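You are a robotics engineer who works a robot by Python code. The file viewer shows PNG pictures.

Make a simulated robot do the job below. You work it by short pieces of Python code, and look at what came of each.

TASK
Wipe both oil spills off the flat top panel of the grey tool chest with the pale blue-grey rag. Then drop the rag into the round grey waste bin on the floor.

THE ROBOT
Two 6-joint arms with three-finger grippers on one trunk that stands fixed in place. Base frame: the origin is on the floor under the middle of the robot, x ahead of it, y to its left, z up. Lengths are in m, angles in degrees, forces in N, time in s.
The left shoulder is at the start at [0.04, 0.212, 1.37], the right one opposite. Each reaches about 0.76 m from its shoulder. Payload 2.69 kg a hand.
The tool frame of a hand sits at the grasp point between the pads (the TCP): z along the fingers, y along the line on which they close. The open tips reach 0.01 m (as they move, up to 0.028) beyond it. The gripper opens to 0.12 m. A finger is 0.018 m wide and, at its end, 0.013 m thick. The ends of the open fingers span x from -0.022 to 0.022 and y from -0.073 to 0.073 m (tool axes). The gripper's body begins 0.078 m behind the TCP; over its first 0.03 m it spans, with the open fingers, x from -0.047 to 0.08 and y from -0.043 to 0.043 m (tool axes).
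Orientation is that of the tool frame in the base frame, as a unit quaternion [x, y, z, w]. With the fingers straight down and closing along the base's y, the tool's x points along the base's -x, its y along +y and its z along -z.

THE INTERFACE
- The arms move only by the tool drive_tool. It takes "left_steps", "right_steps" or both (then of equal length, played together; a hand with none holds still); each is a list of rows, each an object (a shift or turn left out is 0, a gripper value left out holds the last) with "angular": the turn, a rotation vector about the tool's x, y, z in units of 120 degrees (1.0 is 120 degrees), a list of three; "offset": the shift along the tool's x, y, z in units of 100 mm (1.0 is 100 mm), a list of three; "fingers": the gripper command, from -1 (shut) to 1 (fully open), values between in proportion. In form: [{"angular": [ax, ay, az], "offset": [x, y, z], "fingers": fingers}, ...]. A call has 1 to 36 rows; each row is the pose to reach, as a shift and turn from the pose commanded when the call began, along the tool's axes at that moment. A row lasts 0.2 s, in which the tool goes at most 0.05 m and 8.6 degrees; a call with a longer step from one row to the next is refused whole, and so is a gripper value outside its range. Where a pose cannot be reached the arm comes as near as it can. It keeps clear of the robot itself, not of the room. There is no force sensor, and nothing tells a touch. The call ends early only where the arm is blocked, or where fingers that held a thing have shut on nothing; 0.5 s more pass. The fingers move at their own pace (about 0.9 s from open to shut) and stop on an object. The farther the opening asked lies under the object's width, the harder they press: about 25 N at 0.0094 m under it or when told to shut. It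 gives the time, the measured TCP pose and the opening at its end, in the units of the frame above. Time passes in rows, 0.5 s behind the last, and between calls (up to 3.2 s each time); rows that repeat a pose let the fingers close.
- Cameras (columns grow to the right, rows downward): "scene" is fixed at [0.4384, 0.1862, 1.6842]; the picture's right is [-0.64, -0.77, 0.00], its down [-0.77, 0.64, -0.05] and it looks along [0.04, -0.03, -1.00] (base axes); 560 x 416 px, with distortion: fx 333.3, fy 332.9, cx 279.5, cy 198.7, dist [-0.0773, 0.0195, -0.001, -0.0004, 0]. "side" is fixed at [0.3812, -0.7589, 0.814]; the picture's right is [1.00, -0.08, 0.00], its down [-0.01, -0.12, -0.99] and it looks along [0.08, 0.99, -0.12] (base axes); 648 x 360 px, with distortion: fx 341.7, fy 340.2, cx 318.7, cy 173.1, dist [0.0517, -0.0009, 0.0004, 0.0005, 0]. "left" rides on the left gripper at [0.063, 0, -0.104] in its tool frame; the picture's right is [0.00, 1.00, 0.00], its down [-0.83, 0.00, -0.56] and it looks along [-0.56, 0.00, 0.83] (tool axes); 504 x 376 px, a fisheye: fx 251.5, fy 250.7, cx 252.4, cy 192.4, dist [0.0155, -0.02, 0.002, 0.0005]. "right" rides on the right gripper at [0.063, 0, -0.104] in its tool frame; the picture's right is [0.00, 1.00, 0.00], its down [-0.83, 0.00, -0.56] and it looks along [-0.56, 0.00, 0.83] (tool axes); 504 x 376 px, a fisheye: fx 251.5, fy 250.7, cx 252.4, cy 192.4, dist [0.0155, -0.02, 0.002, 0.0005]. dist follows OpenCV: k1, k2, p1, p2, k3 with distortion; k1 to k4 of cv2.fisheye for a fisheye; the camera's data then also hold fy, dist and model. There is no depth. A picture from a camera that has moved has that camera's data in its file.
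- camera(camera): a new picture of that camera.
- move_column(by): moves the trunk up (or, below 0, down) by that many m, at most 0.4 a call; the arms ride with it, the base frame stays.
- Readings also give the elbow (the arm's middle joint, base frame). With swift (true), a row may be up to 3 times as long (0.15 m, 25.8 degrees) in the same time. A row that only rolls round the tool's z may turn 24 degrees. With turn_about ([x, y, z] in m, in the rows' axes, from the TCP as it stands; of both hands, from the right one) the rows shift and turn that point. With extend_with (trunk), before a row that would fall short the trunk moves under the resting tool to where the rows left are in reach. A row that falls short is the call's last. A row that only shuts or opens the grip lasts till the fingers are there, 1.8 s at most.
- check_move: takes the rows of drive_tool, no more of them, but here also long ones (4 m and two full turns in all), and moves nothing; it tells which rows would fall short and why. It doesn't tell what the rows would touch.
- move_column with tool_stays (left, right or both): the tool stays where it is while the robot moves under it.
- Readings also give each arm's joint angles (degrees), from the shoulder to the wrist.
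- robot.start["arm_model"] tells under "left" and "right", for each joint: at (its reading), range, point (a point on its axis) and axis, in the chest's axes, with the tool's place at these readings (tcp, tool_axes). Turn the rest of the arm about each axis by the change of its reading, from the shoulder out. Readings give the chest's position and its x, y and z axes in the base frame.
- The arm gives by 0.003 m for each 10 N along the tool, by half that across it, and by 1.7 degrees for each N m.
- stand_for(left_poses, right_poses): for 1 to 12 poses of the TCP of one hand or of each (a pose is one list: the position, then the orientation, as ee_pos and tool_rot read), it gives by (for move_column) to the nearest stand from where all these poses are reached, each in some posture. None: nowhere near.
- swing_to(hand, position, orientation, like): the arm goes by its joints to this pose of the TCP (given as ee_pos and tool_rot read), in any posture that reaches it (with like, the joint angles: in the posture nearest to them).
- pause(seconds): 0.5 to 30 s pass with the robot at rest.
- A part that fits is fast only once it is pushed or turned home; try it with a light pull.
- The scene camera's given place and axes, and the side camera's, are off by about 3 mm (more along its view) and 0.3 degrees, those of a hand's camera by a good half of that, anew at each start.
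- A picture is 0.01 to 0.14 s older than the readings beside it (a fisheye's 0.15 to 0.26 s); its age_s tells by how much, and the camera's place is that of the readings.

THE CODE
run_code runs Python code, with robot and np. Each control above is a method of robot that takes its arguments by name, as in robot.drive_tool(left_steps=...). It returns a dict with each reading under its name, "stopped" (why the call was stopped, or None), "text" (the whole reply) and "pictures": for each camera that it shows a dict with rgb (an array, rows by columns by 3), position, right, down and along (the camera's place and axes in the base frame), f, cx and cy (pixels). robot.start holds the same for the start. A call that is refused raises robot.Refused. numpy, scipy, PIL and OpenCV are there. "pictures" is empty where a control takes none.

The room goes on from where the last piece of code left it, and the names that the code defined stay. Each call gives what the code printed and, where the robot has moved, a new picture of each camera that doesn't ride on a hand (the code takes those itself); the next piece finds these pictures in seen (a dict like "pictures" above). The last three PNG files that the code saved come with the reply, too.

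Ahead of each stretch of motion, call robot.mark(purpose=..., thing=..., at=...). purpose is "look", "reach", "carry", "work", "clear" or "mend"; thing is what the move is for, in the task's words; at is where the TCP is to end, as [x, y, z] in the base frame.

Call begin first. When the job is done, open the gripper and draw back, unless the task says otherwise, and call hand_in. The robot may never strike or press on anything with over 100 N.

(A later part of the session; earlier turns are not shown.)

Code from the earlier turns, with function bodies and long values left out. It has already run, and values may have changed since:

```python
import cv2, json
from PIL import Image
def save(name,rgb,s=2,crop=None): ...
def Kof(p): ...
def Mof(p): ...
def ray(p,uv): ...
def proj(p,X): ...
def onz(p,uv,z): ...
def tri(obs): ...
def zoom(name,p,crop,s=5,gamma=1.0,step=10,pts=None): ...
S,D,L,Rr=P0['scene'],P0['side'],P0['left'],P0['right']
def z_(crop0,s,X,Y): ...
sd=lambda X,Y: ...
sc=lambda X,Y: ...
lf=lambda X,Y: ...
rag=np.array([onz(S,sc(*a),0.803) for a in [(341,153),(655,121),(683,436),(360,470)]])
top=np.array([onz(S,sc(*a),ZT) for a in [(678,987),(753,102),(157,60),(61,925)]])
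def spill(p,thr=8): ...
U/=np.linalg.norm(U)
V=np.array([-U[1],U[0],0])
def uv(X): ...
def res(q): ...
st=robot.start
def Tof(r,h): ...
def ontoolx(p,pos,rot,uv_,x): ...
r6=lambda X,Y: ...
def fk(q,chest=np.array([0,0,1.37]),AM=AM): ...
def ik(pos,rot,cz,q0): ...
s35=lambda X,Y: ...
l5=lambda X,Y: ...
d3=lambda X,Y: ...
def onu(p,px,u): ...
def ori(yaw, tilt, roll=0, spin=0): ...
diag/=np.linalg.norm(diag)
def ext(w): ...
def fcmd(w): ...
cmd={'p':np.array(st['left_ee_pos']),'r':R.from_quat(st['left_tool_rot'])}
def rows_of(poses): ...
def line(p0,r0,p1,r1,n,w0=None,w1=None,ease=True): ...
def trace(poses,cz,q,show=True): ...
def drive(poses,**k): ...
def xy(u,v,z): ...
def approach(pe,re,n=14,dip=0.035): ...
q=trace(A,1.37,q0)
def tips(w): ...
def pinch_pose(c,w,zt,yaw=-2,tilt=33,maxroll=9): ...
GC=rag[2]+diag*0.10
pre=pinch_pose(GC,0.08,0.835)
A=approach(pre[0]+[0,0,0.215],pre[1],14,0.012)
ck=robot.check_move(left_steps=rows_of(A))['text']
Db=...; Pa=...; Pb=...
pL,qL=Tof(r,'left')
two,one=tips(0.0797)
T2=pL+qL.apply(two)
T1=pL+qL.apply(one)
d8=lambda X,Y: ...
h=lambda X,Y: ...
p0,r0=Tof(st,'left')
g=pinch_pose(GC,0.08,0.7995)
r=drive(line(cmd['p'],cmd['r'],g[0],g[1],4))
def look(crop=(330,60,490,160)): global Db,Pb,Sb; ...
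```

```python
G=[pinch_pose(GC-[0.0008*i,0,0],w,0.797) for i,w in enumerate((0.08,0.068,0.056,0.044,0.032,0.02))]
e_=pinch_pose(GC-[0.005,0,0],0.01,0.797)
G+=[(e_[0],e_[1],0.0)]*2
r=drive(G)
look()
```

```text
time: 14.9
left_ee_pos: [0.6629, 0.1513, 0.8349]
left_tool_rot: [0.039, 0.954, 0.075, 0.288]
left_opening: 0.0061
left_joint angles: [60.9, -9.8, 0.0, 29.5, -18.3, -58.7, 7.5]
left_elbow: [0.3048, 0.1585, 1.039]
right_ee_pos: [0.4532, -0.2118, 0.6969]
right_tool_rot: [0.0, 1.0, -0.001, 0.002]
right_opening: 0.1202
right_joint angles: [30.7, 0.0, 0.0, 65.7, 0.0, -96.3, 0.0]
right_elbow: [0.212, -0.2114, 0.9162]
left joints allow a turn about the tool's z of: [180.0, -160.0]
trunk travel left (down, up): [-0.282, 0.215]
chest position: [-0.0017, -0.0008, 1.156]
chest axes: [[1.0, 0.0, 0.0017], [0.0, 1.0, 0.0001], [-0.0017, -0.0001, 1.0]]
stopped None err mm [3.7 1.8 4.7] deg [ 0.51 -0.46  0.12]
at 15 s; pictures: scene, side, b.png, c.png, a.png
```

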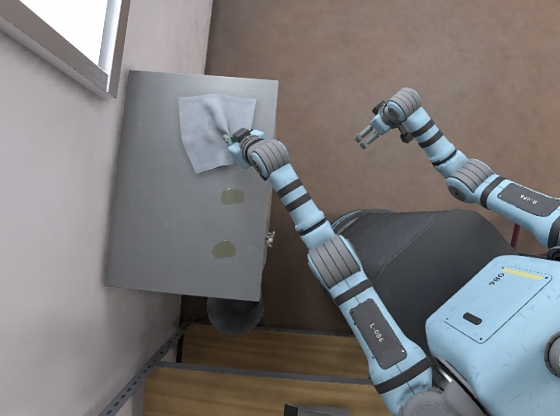

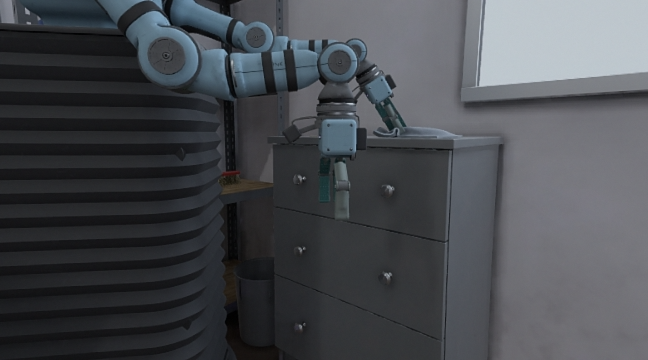

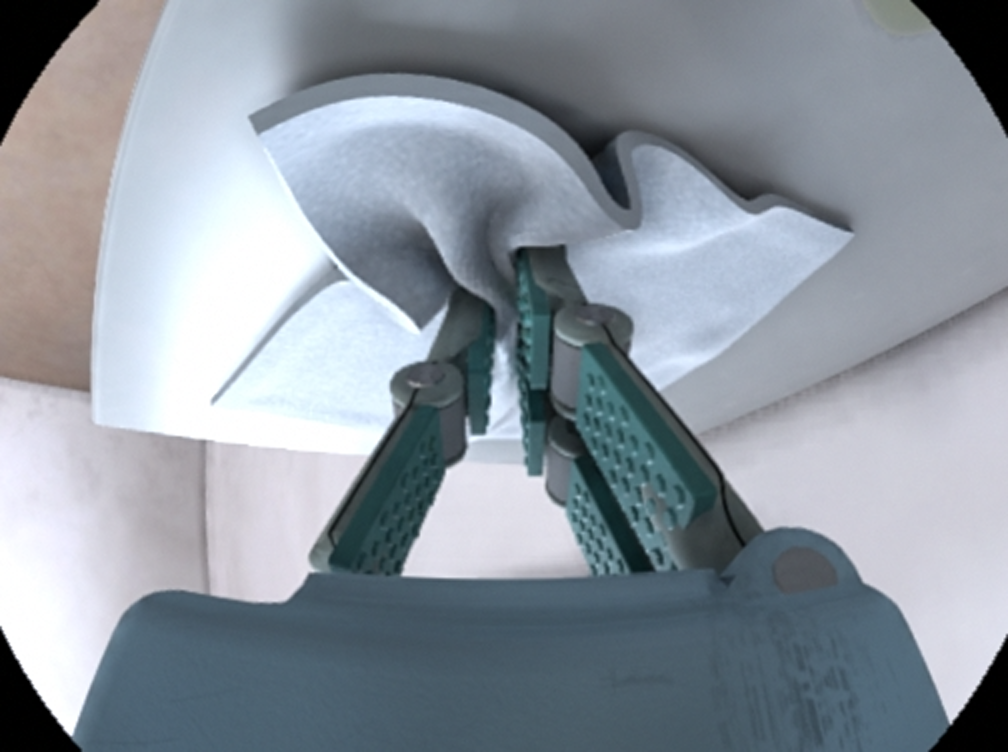

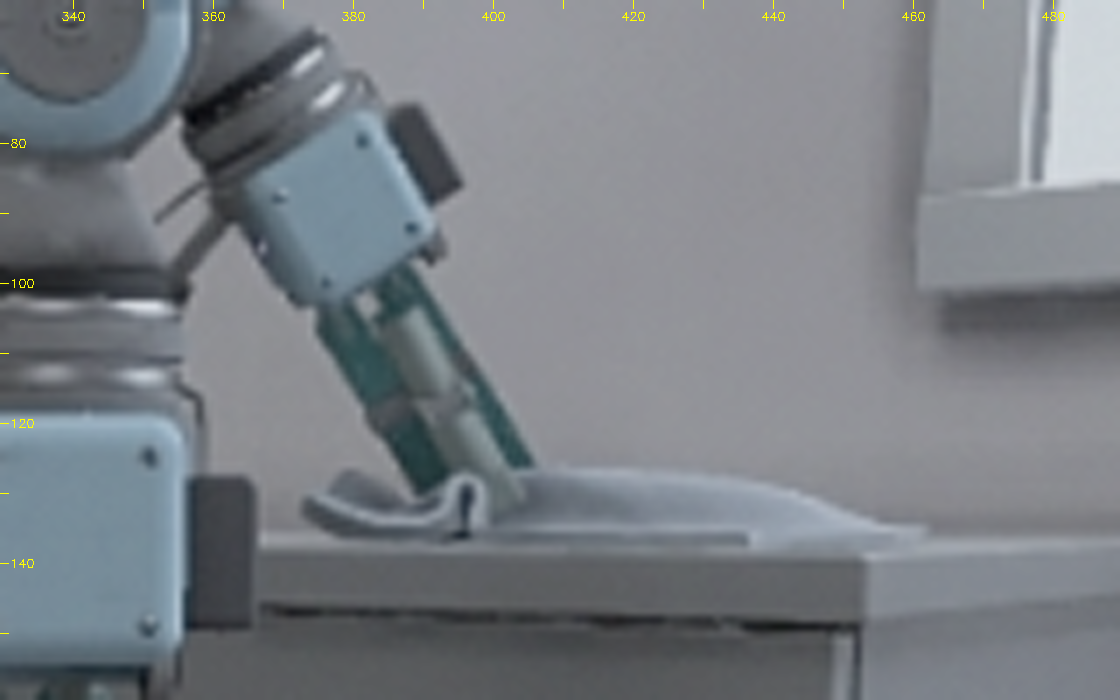

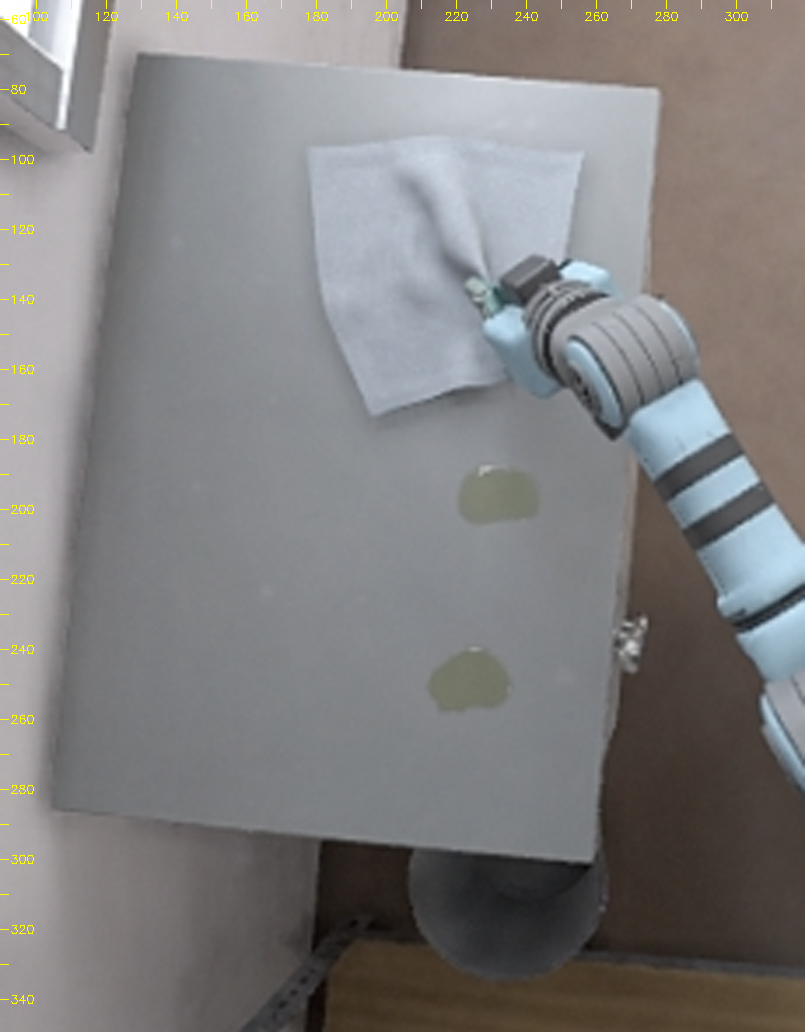

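```python
OFF=np.array([0.003,0.001,0.0])
def wpose(u,v,zt,tilt=11,yaw=None,roll=3):
    X=xy(u,v,0.8)
    if yaw is None: yaw=np.degrees(np.arctan2(X[1]-.212,X[0]-.04))
    o=ori(yaw,tilt,roll);two,one=tips(0.007)
    low=min(o.apply(two)[:,2].min(),o.apply(one)[:,2].min())
    p=X-o.apply([0.005,0,ext(0.007)])-OFF;p[2]=zt-low
    return p,o,0.0
qn=np.array(r['left_joint angles'])
for tilt in (9,11,13):
    print(tilt)
    trace([wpose(u,v,0.8,tilt) for u,v in [(0.315,0.085),(0.31,0.115),(0.2,0.085),(0.13,0.085),(0.085,0.09),(0.085,0.125)]],1.156,qn)
g=wpose(0.315,0.085,0.801,11)
C=line(cmd['p'],cmd['r'],g[0],g[1],8,0,0)
C=[(p+[0,0,0.018*np.sin(np.pi*(i+1)/8)],o,w) for i,(p,o,w) in enumerate(C)]
trace(C,1.156,qn)
ck=robot.check_move(left_steps=rows_of(C))['text'];print(ck)
if 'every row' in ck:
    robot.mark(purpose='carry',thing='pale blue-grey rag',at=g[0].tolist())
    r=drive(C);look((290,60,470,160))
```

```text
9
[0.584 0.208 0.829] [ 61.  -2.   0.  38.  -4. -90.   1.] 0.0 elbow [ 0.123 -0.115] 1.037 wrist [0.298 0.049] 1.047
[0.601 0.233 0.829] [ 73.   1.   0.  12.  -3. -75.   2.] 0.016 elbow [ 0.127 -0.092] 1.096 wrist [0.292 0.076] 1.046
[0.502 0.289 0.829] [ 77.   8.   0.   2.  -2. -89.   3.] 0.361 elbow [ 0.104 -0.066] 1.116 wrist [0.243 0.115] 1.043
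[0.452 0.338 0.829] [ 75.  15.   0.   2.   0. -96.   3.] 0.511 elbow [ 0.073 -0.046] 1.111 wrist [0.186 0.151] 1.034
[0.424 0.373 0.829] [ 74.  20.   0.   2.   2. -98.   3.] 0.571 elbow [ 0.047 -0.033] 1.109 wrist [0.14  0.174] 1.029
[0.448 0.398 0.829] [ 75.  22.   0.   2.   2. -92.   3.] 0.44 elbow [ 0.039 -0.029] 1.114 wrist [0.125 0.183] 1.039
11
[0.583 0.208 0.83 ] [ 57.  -2.   0.  45.  -4. -92.   0.] 0.0 elbow [ 0.118 -0.12 ] 1.021 wrist [0.292 0.043] 1.046
[0.6   0.233 0.83 ] [ 66.   1.   0.  27.  -3. -82.   1.] 0.0 elbow [ 0.12  -0.098] 1.061 wrist [0.289 0.073] 1.046
[0.501 0.289 0.83 ] [  39.    9.    0.   82.    4. -110.    6.] 0.0 elbow [ 0.035 -0.12 ] 0.948 wrist [0.184 0.04 ] 1.046
[0.451 0.338 0.83 ] [  30.   20.    0.   95.   14. -115.   15.] 0.0 elbow [-0.029 -0.112] 0.932 wrist [0.12  0.039] 1.046
[0.423 0.373 0.83 ] [  25.   28.    0.   99.   22. -115.   24.] 0.0 elbow [-0.076 -0.103] 0.935 wrist [0.079 0.043] 1.046
[0.447 0.398 0.83 ] [  31.   29.    0.   89.   21. -110.   20.] 0.0 elbow [-0.065 -0.087] 0.949 wrist [0.081 0.078] 1.046
13
[0.582 0.208 0.831] [ 54.  -2.   0.  51.  -4. -92.   0.] 0.0 elbow [ 0.113 -0.125] 1.008 wrist [0.286 0.038] 1.045
[0.599 0.233 0.831] [ 61.   1.   0.  37.  -3. -85.   1.] 0.0 elbow [ 0.114 -0.104] 1.038 wrist [0.283 0.066] 1.045
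[0.5   0.288 0.831] [  37.   10.    0.   85.    4. -109.    6.] 0.0 elbow [ 0.03  -0.124] 0.942 wrist [0.179 0.034] 1.045
[0.45  0.337 0.831] [  29.   20.    0.   97.   14. -114.   16.] 0.0 elbow [-0.034 -0.115] 0.928 wrist [0.116 0.032] 1.045
[0.422 0.372 0.831] [  24.   29.    0.  102.   22. -113.   25.] 0.0 elbow [-0.082 -0.106] 0.932 wrist [0.076 0.035] 1.045
[0.447 0.397 0.831] [  29.   29.    0.   91.   21. -109.   21.] 0.0 elbow [-0.071 -0.091] 0.946 wrist [0.077 0.07 ] 1.045
[0.653 0.154 0.837] [ 58.  -9.   0.  38. -16. -66.   5.] 0.0 elbow [ 0.144 -0.149] 1.026 wrist [ 0.337 -0.006] 1.024
[0.644 0.161 0.843] [ 57.  -9.   0.  42. -14. -71.   4.] 0.0 elbow [ 0.14  -0.146] 1.024 wrist [0.331 0.   ] 1.035
[0.633 0.17  0.847] [ 57.  -8.   0.  44. -12. -77.   2.] 0.0 elbow [ 0.137 -0.142] 1.022 wrist [0.324 0.007] 1.045
[0.621 0.179 0.849] [ 57.  -6.   0.  46. -10. -82.   2.] 0.0 elbow [ 0.133 -0.137] 1.022 wrist [0.316 0.015] 1.052
[0.609 0.188 0.847] [ 57.  -5.   0.  47.  -8. -86.   1.] 0.0 elbow [ 0.129 -0.132] 1.022 wrist [0.309 0.024] 1.055
[0.598 0.196 0.844] [ 57.  -4.   0.  47.  -7. -89.   1.] 0.0 elbow [ 0.124 -0.127] 1.022 wrist [0.302 0.032] 1.055
[0.589 0.203 0.838] [ 57.  -3.   0.  46.  -5. -91.   1.] 0.0 elbow [ 0.121 -0.123] 1.022 wrist [0.296 0.039] 1.052
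[0.583 0.208 0.831] [ 57.  -2.   0.  45.  -4. -92.   0.] 0.0 elbow [ 0.118 -0.12 ] 1.021 wrist [0.292 0.043] 1.047
every row is in reach
time: 17.0
left_ee_pos: [0.586, 0.2085, 0.8331]
left_tool_rot: [0.006, 0.995, 0.026, 0.099]
left_opening: 0.0048
left_joint angles: [58.2, -1.8, 0.0, 43.9, -4.2, -90.9, 0.3]
left_elbow: [0.3053, 0.203, 1.0254]
right_ee_pos: [0.4536, -0.2121, 0.6964]
right_tool_rot: [0.0, 1.0, -0.001, 0.001]
right_opening: 0.1202
right_joint angles: [30.7, 0.0, 0.0, 65.6, 0.0, -96.3, 0.0]
right_elbow: [0.212, -0.2114, 0.9162]
left joints allow a turn about the tool's z of: [170.0, -170.0]
trunk travel left (down, up): [-0.282, 0.215]
chest position: [-0.0012, -0.0006, 1.1557]
chest axes: [[1.0, -0.0002, 0.0008], [0.0002, 1.0, 0.0006], [-0.0008, -0.0006, 1.0]]
stopped None err mm [3.3 0.6 2.2] deg [ 0.03 -0.35 -0.23]
at 17 s; pictures: scene, side, b.png, c.png, a.png
```

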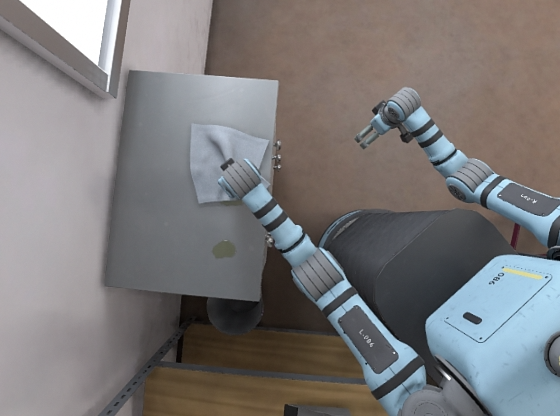

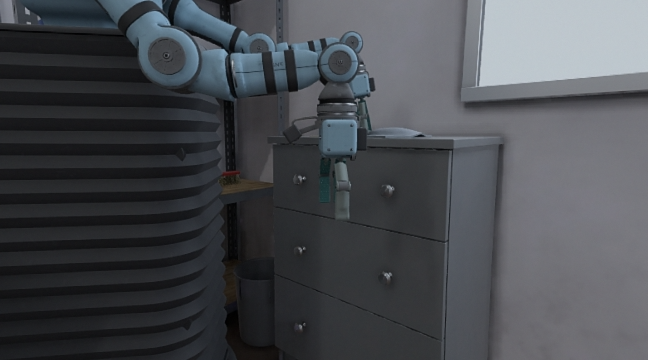

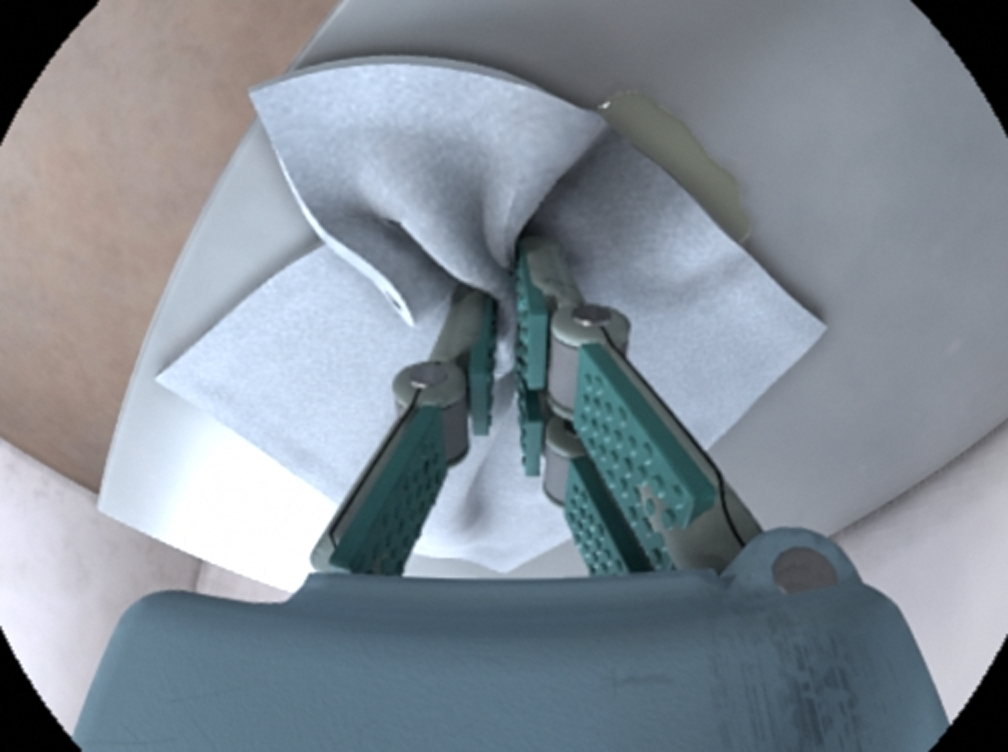

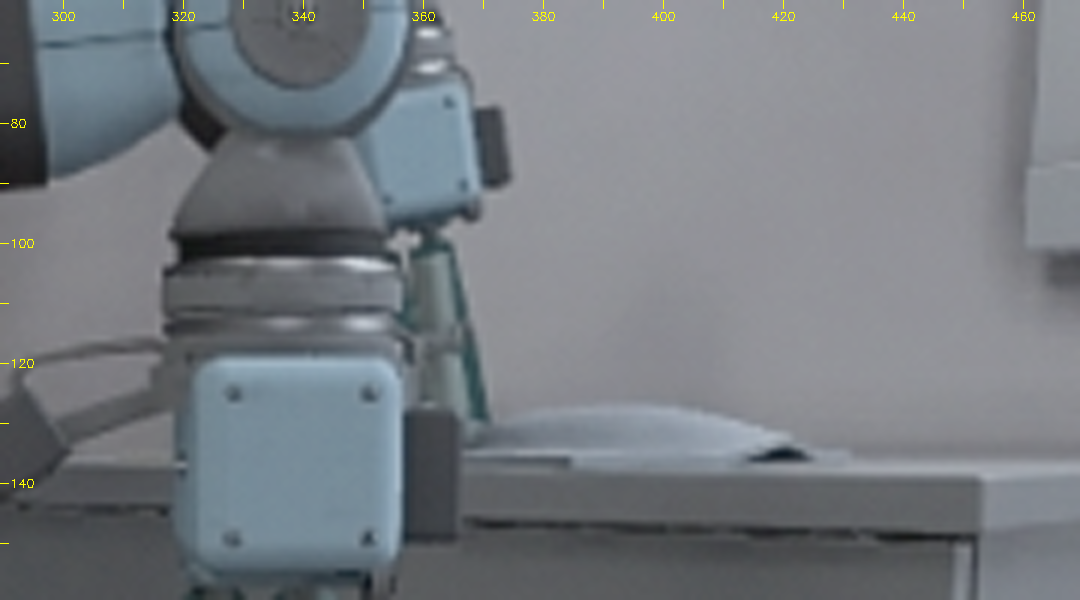

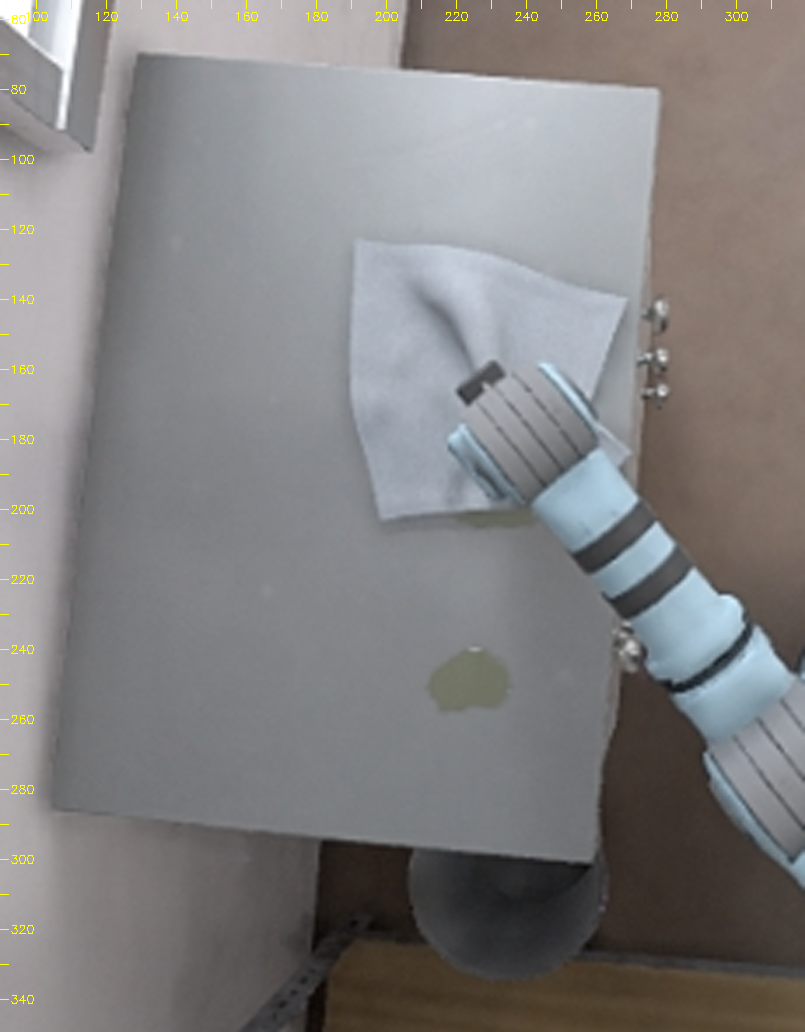

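```python
def tilt_at(u,v): return float(np.interp(u,[0.08,0.13,0.2,0.32],[14,14,11,11])+max(0,(v-0.10))*60*np.clip((u-0.22)/0.09,0,1))
def wipe(pts,zt=0.7985,step=0.016):
    pts=np.array(pts,float);s=np.r_[0,np.cumsum(np.linalg.norm(np.diff(pts,axis=0),axis=1))]
    n=int(np.ceil(s[-1]/step));o=[]
    for t in np.linspace(0,s[-1],n+1)[1:]:
        u,v=np.interp(t,s,pts[:,0]),np.interp(t,s,pts[:,1]);o.append(wpose(u,v,zt,tilt_at(u,v)))
    return o
def dowipe(W,thing='oil spills on the top panel of the tool chest'):
    global r
    ck=robot.check_move(left_steps=rows_of(W))['text'];print(len(W),ck)
    if 'every row' in ck:
        robot.mark(purpose='work',thing=thing,at=W[-1][0].tolist())
        r=drive(W);look((250,60,450,160))
dowipe(wipe([(0.315,0.085),(0.25,0.085),(0.15,0.094),(0.085,0.094)]))
```

```text
15 every row is in reach
time: 20.4
left_ee_pos: [0.4289, 0.3737, 0.8328]
left_tool_rot: [-0.196, 0.973, 0.048, 0.116]
left_opening: 0.0048
left_joint angles: [24.2, 28.9, 0.0, 101.0, 22.0, -112.3, 24.4]
left_elbow: [0.1727, 0.3554, 0.9329]
right_ee_pos: [0.453, -0.212, 0.6961]
right_tool_rot: [0.0, 1.0, 0.0, 0.001]
right_opening: 0.1202
right_joint angles: [30.7, 0.0, 0.0, 65.6, 0.0, -96.3, 0.0]
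right_elbow: [0.212, -0.2114, 0.9162]
left joints allow a turn about the tool's z of: [190.0, -140.0]
trunk travel left (down, up): [-0.282, 0.215]
chest position: [-0.0007, -0.0007, 1.157]
chest axes: [[1.0, -0.0001, 0.0006], [0.0001, 1.0, 0.0012], [-0.0006, -0.0012, 1.0]]
stopped None err mm [ 4.6 -1.4  3.5] deg [-0.17 -0.25 -0.04]
at 21 s; pictures: scene, side, b.png, c.png, a.png
```

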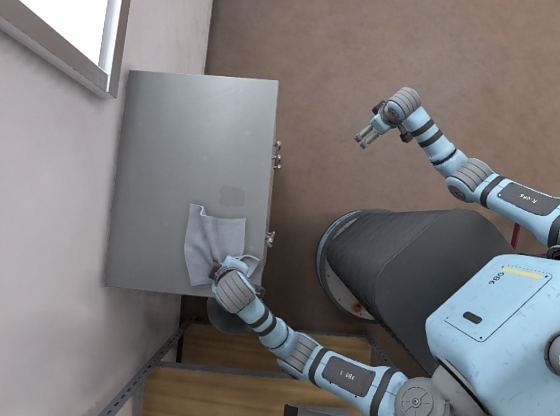

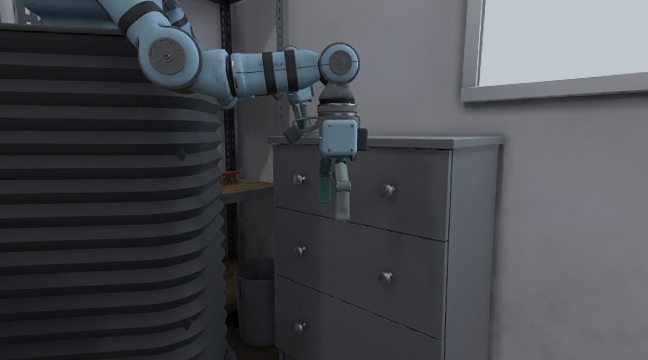

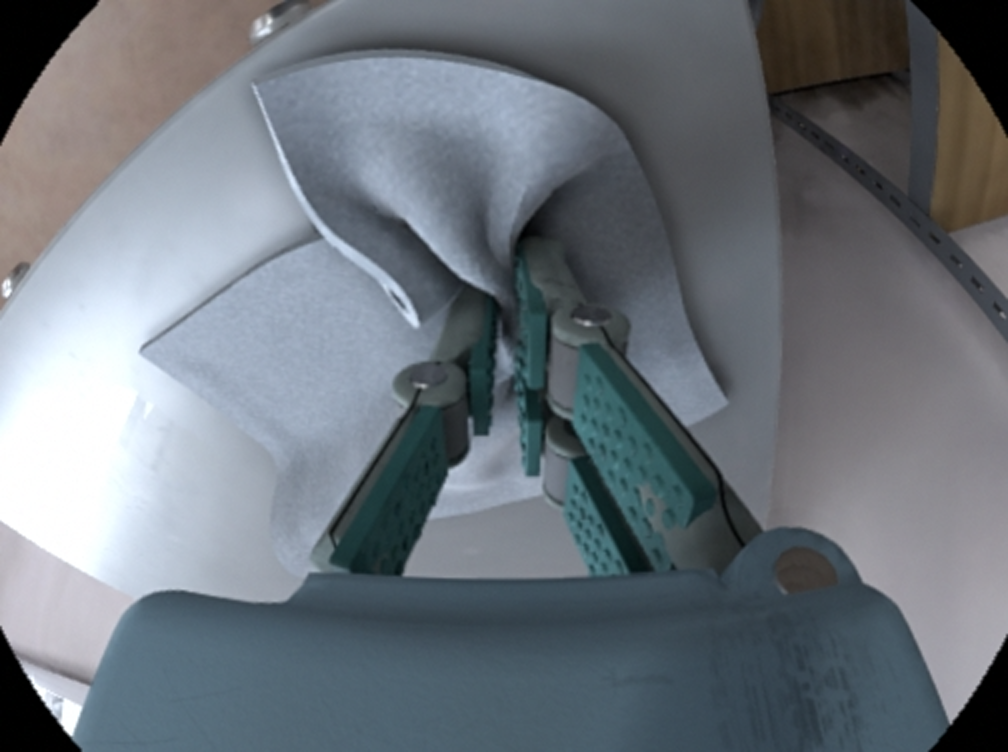

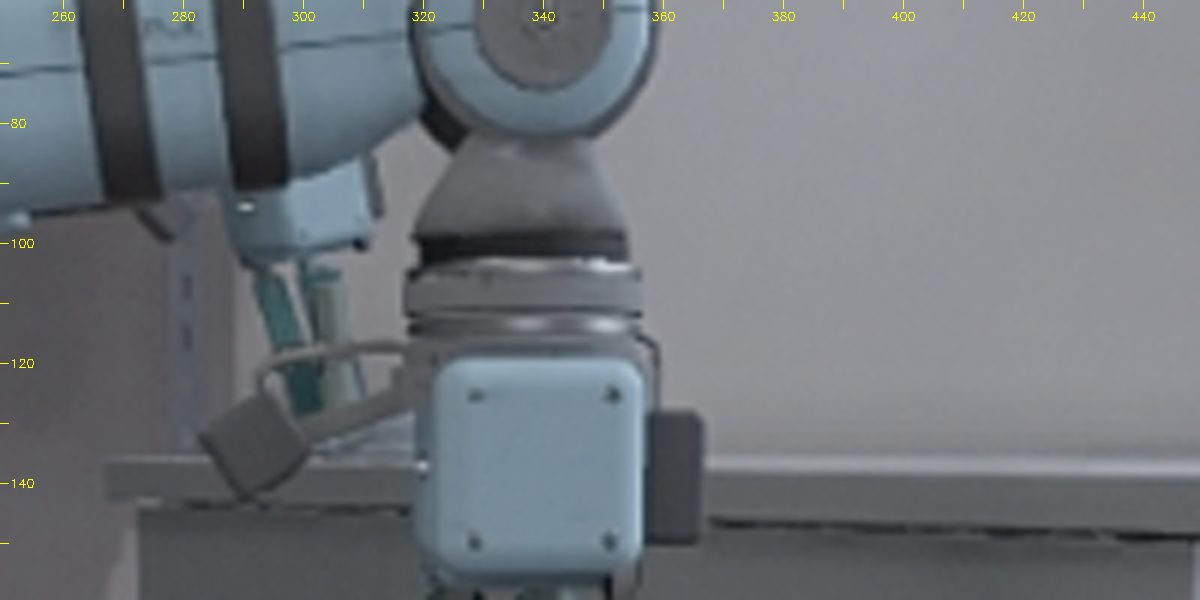

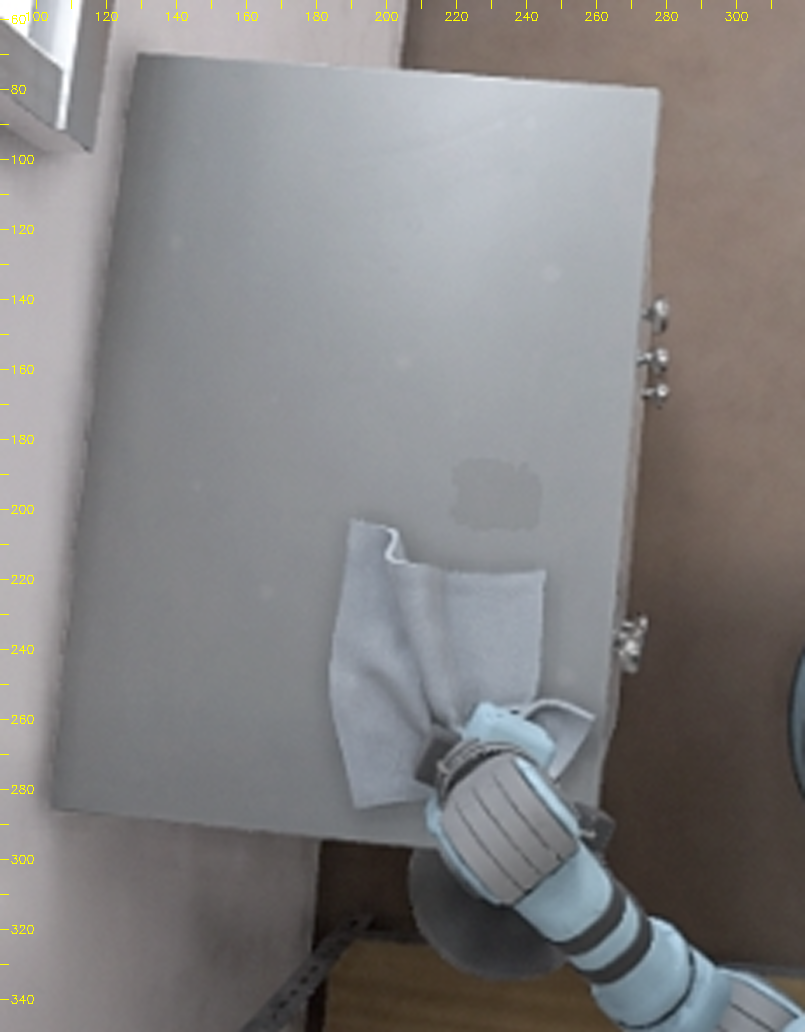

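```python
def avg(cam,n=6):
    ps=[robot.camera(camera=cam)['pictures'][cam] for _ in range(n)]
    p=dict(ps[-1]);p['rgbf']=np.mean([a['rgb'].astype(np.float32) for a in ps],0);return p
def rect(p,u0=-0.02,u1=0.45,v0=-0.02,v1=0.28,res=0.0004,z=0.798):
    uu,vv=np.meshgrid(np.arange(u0,u1,res),np.arange(v1,v0,-res))
    X=top[0]+uu[...,None]*U+vv[...,None]*V;X[...,2]=z
    px=proj(p,X.reshape(-1,3)).reshape(*uu.shape,2).astype(np.float32)
    return cv2.remap(p.get('rgbf',p['rgb']).astype(np.float32),px[...,0],px[...,1],cv2.INTER_CUBIC)
def enh(name,im,lo=115,hi=175): Image.fromarray(np.clip((im-lo)/(hi-lo)*255,0,255).astype(np.uint8)).save(name)
S1=avg('scene');enh('a.png',rect(S1));enh('b.png',rect(S))
print(S1['rgbf'][192:201,225:238].mean((0,1)),S1['rgbf'][208:213,225:238].mean((0,1)),S1['rgbf'][177:183,225:238].mean((0,1)))
zoom('c.png',Pb,(20,150,150,260),8,3)
```

```text
[124.6225 127.6567 131.5185] [126.9718 130.5462 135.3359] [136.5705 140.8761 145.7372]
at 21 s; pictures: a.png, b.png, c.png
```

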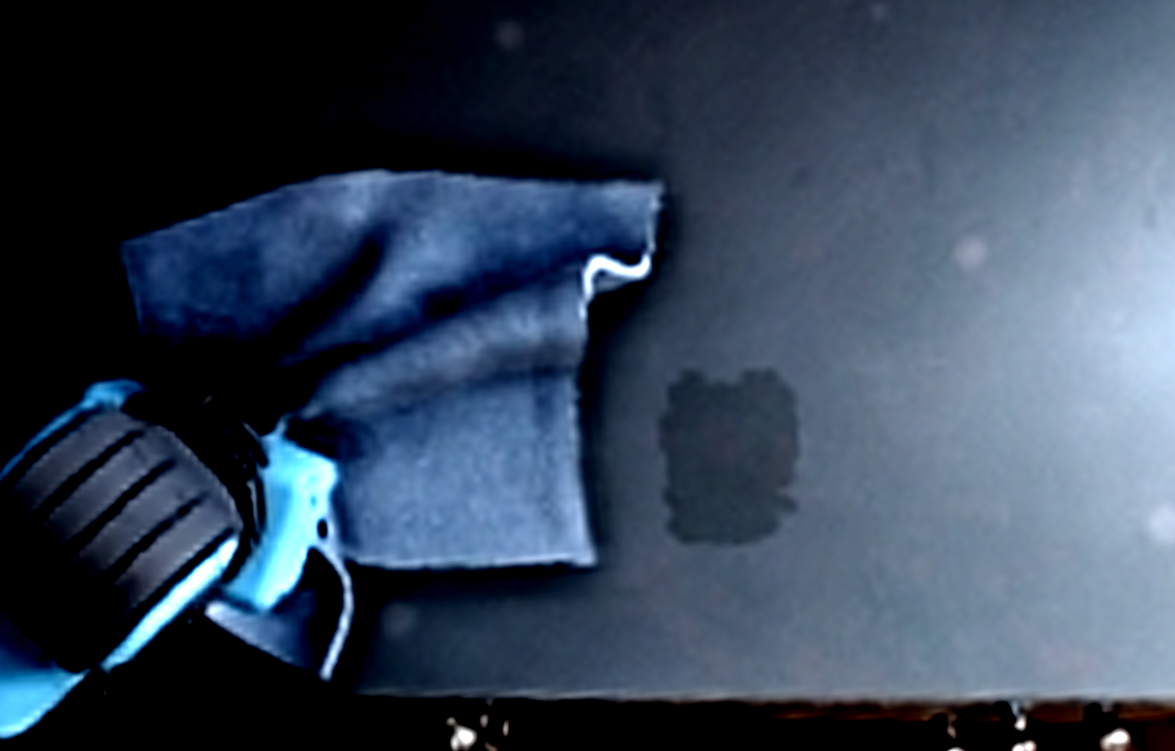

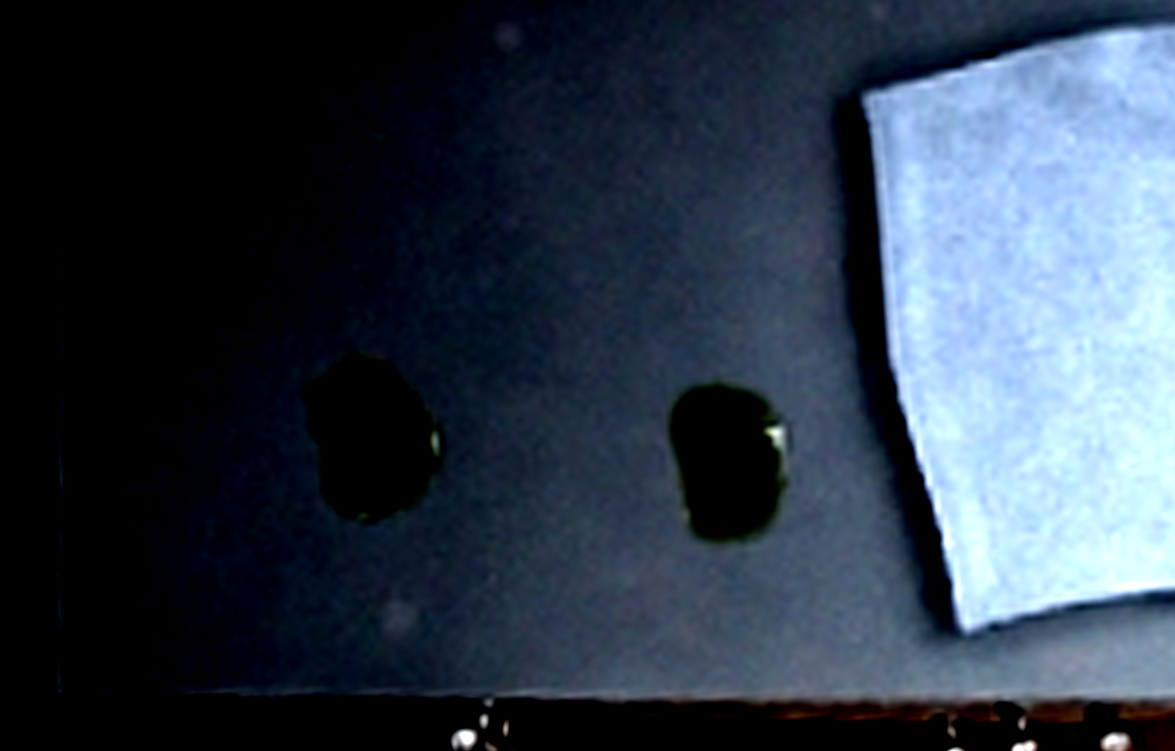

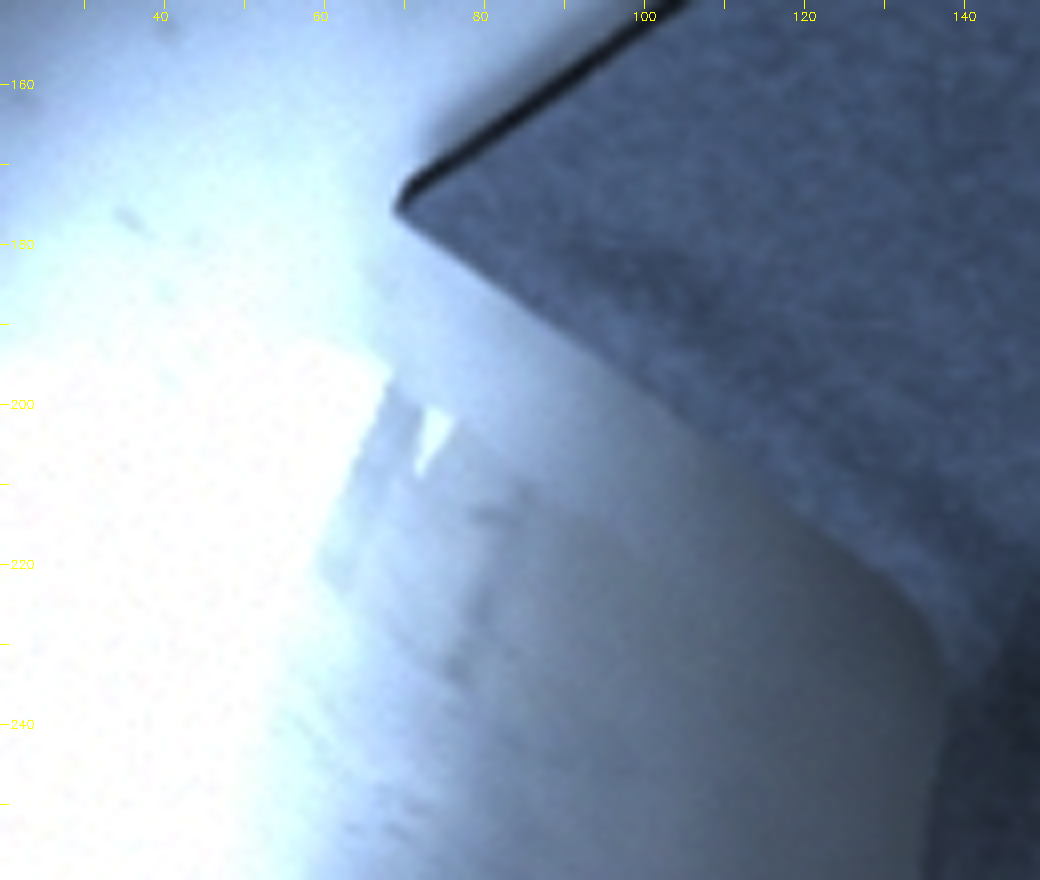

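```python
dowipe(wipe([(0.085,0.094),(0.086,0.107),(0.098,0.116),(0.16,0.116),(0.24,0.105),(0.305,0.105)],zt=0.798))
S2=avg('scene');enh('c.png',rect(S2),90,160)
```

```text
15 every row is in reach
time: 24.2
left_ee_pos: [0.5921, 0.2305, 0.8329]
left_tool_rot: [-0.017, 0.995, 0.03, 0.095]
left_opening: 0.0048
left_joint angles: [61.9, 0.5, 0.0, 36.0, -3.3, -87.1, 1.5]
left_elbow: [0.3128, 0.2155, 1.0432]
right_ee_pos: [0.4528, -0.2113, 0.6963]
right_tool_rot: [0.0, 1.0, -0.001, 0.002]
right_opening: 0.1202
right_joint angles: [30.7, 0.0, 0.0, 65.7, -0.1, -96.3, 0.0]
right_elbow: [0.212, -0.2114, 0.9162]
left joints allow a turn about the tool's z of: [170.0, -170.0]
trunk travel left (down, up): [-0.282, 0.215]
chest position: [-0.0016, -0.0015, 1.1545]
chest axes: [[1.0, -0.0001, 0.0014], [0.0001, 1.0, 0.0001], [-0.0014, -0.0001, 1.0]]
stopped None err mm [2.6 1.4 4.9] deg [0.22 0.32 0.26]
at 24 s; pictures: scene, side, b.png, a.png, c.png
```

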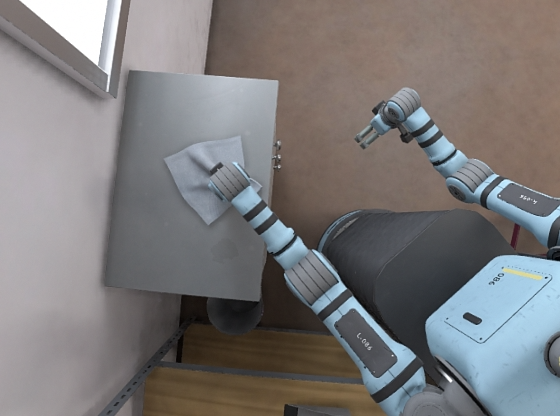

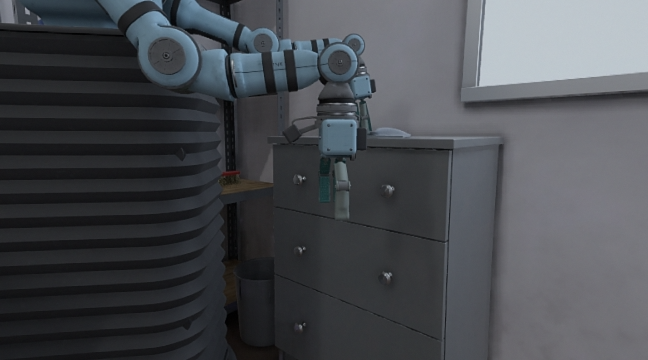

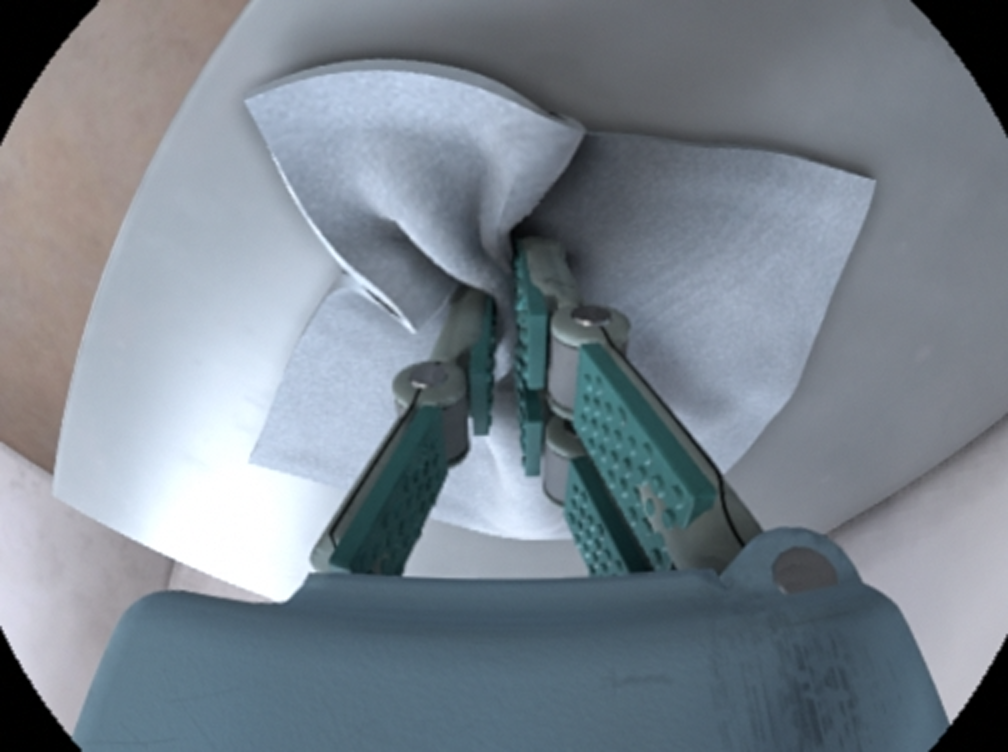

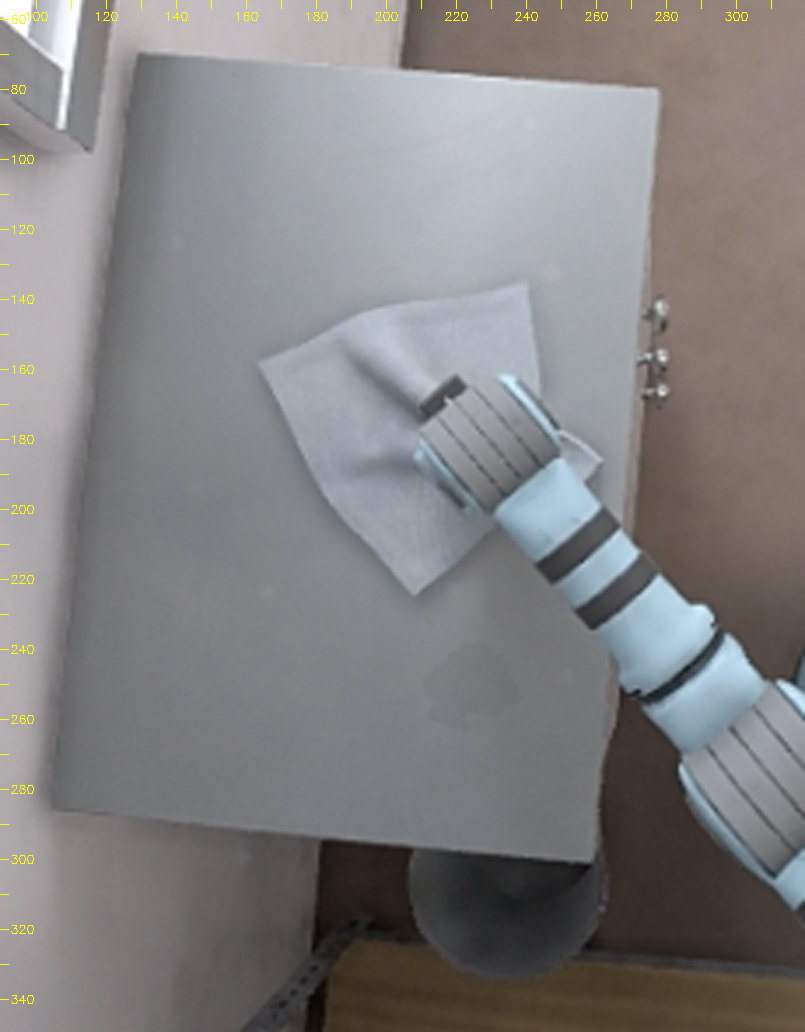

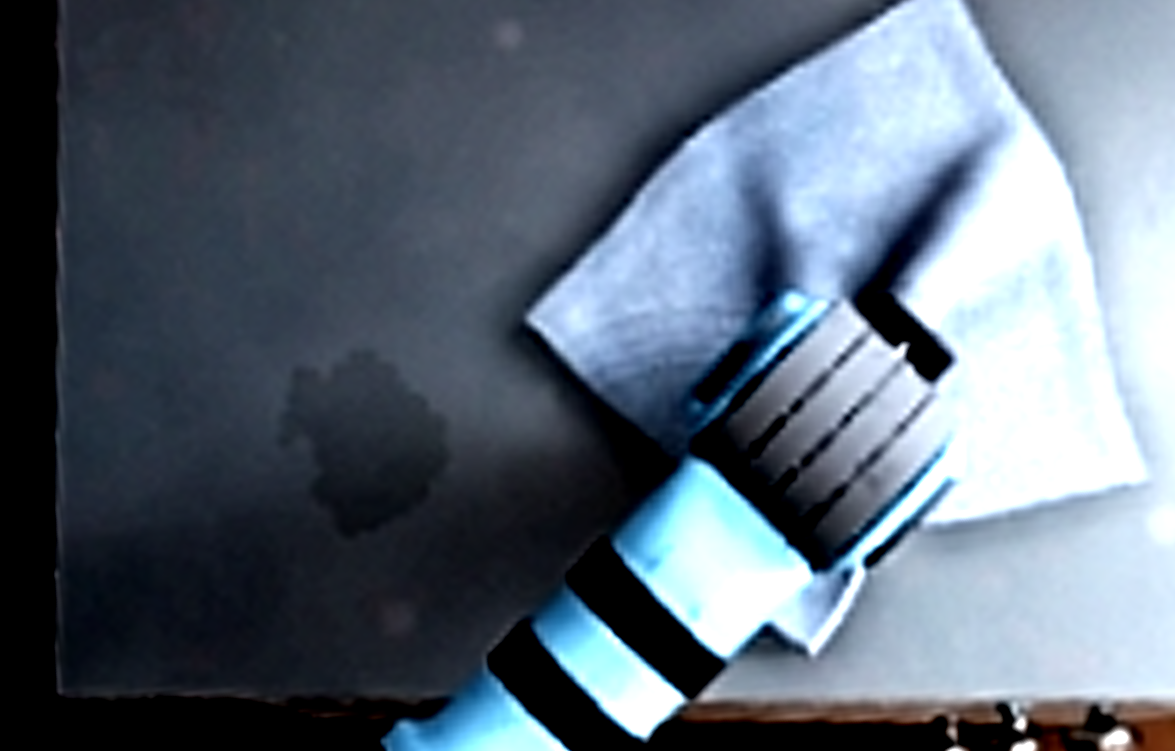

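```python
def contrast(p,uc,vc):
    im=rect(p,uc-0.05,uc+0.05,vc-0.012,vc+0.018,0.001);pr=im.mean(0)
    a=pr[40:60].mean(0);b=(pr[8:18].mean(0)+pr[82:92].mean(0))/2
    return a,b,np.round(100*(1-a/b),1)
print('spill1 after 1',contrast(S1,0.272,0.095));print('spill2 after 2',contrast(S2,0.128,0.105));print('start',contrast(S,0.128,0.105))
dowipe(wipe([(0.305,0.105),(0.304,0.097),(0.295,0.094),(0.24,0.094),(0.16,0.104),(0.085,0.104)],zt=0.797))
S3=avg('scene');enh('c.png',rect(S3),90,160);print('spill1 after 3',contrast(S3,0.272,0.095))
```

```text
spill1 after 1 (array([124.7665, 127.7015, 131.5703], dtype=float32), array([131.3328, 135.2011, 140.0973], dtype=float32), array([5. , 5.5, 6.1], dtype=float32))
spill2 after 2 (array([100.0993, 102.1009, 105.0259], dtype=float32), array([105.0908, 107.4124, 110.8235], dtype=float32), array([4.7, 4.9, 5.2], dtype=float32))
start (array([ 98.0805, 100.5663,  84.6127], dtype=float32), array([114.9603, 117.853 , 121.9829], dtype=float32), array([14.7, 14.7, 30.6], dtype=float32))
15 every row is in reach
time: 27.7
left_ee_pos: [0.436, 0.3829, 0.8326]
left_tool_rot: [-0.198, 0.972, 0.048, 0.116]
left_opening: 0.0048
left_joint angles: [25.8, 29.2, 0.0, 97.8, 21.8, -110.9, 23.2]
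left_elbow: [0.1767, 0.3573, 0.9355]
right_ee_pos: [0.4533, -0.2118, 0.6958]
right_tool_rot: [0.0, 1.0, 0.0, 0.001]
right_opening: 0.1202
right_joint angles: [30.7, 0.0, 0.0, 65.6, 0.0, -96.3, 0.0]
right_elbow: [0.212, -0.2114, 0.9162]
left joints allow a turn about the tool's z of: [190.0, -150.0]
trunk travel left (down, up): [-0.282, 0.215]
chest position: [0.0004, -0.0006, 1.1552]
chest axes: [[1.0, 0.0, 0.0006], [0.0, 1.0, 0.001], [-0.0006, -0.001, 1.0]]
stopped None err mm [4.7 0.7 4.8] deg [-0.19 -0.27 -0.3 ]
spill1 after 3 (array([127.3235, 130.4619, 134.5913], dtype=float32), array([131.2138, 135.0604, 139.8379], dtype=float32), array([3. , 3.4, 3.8], dtype=float32))
at 28 s; pictures: scene, side, b.png, a.png, c.png
```

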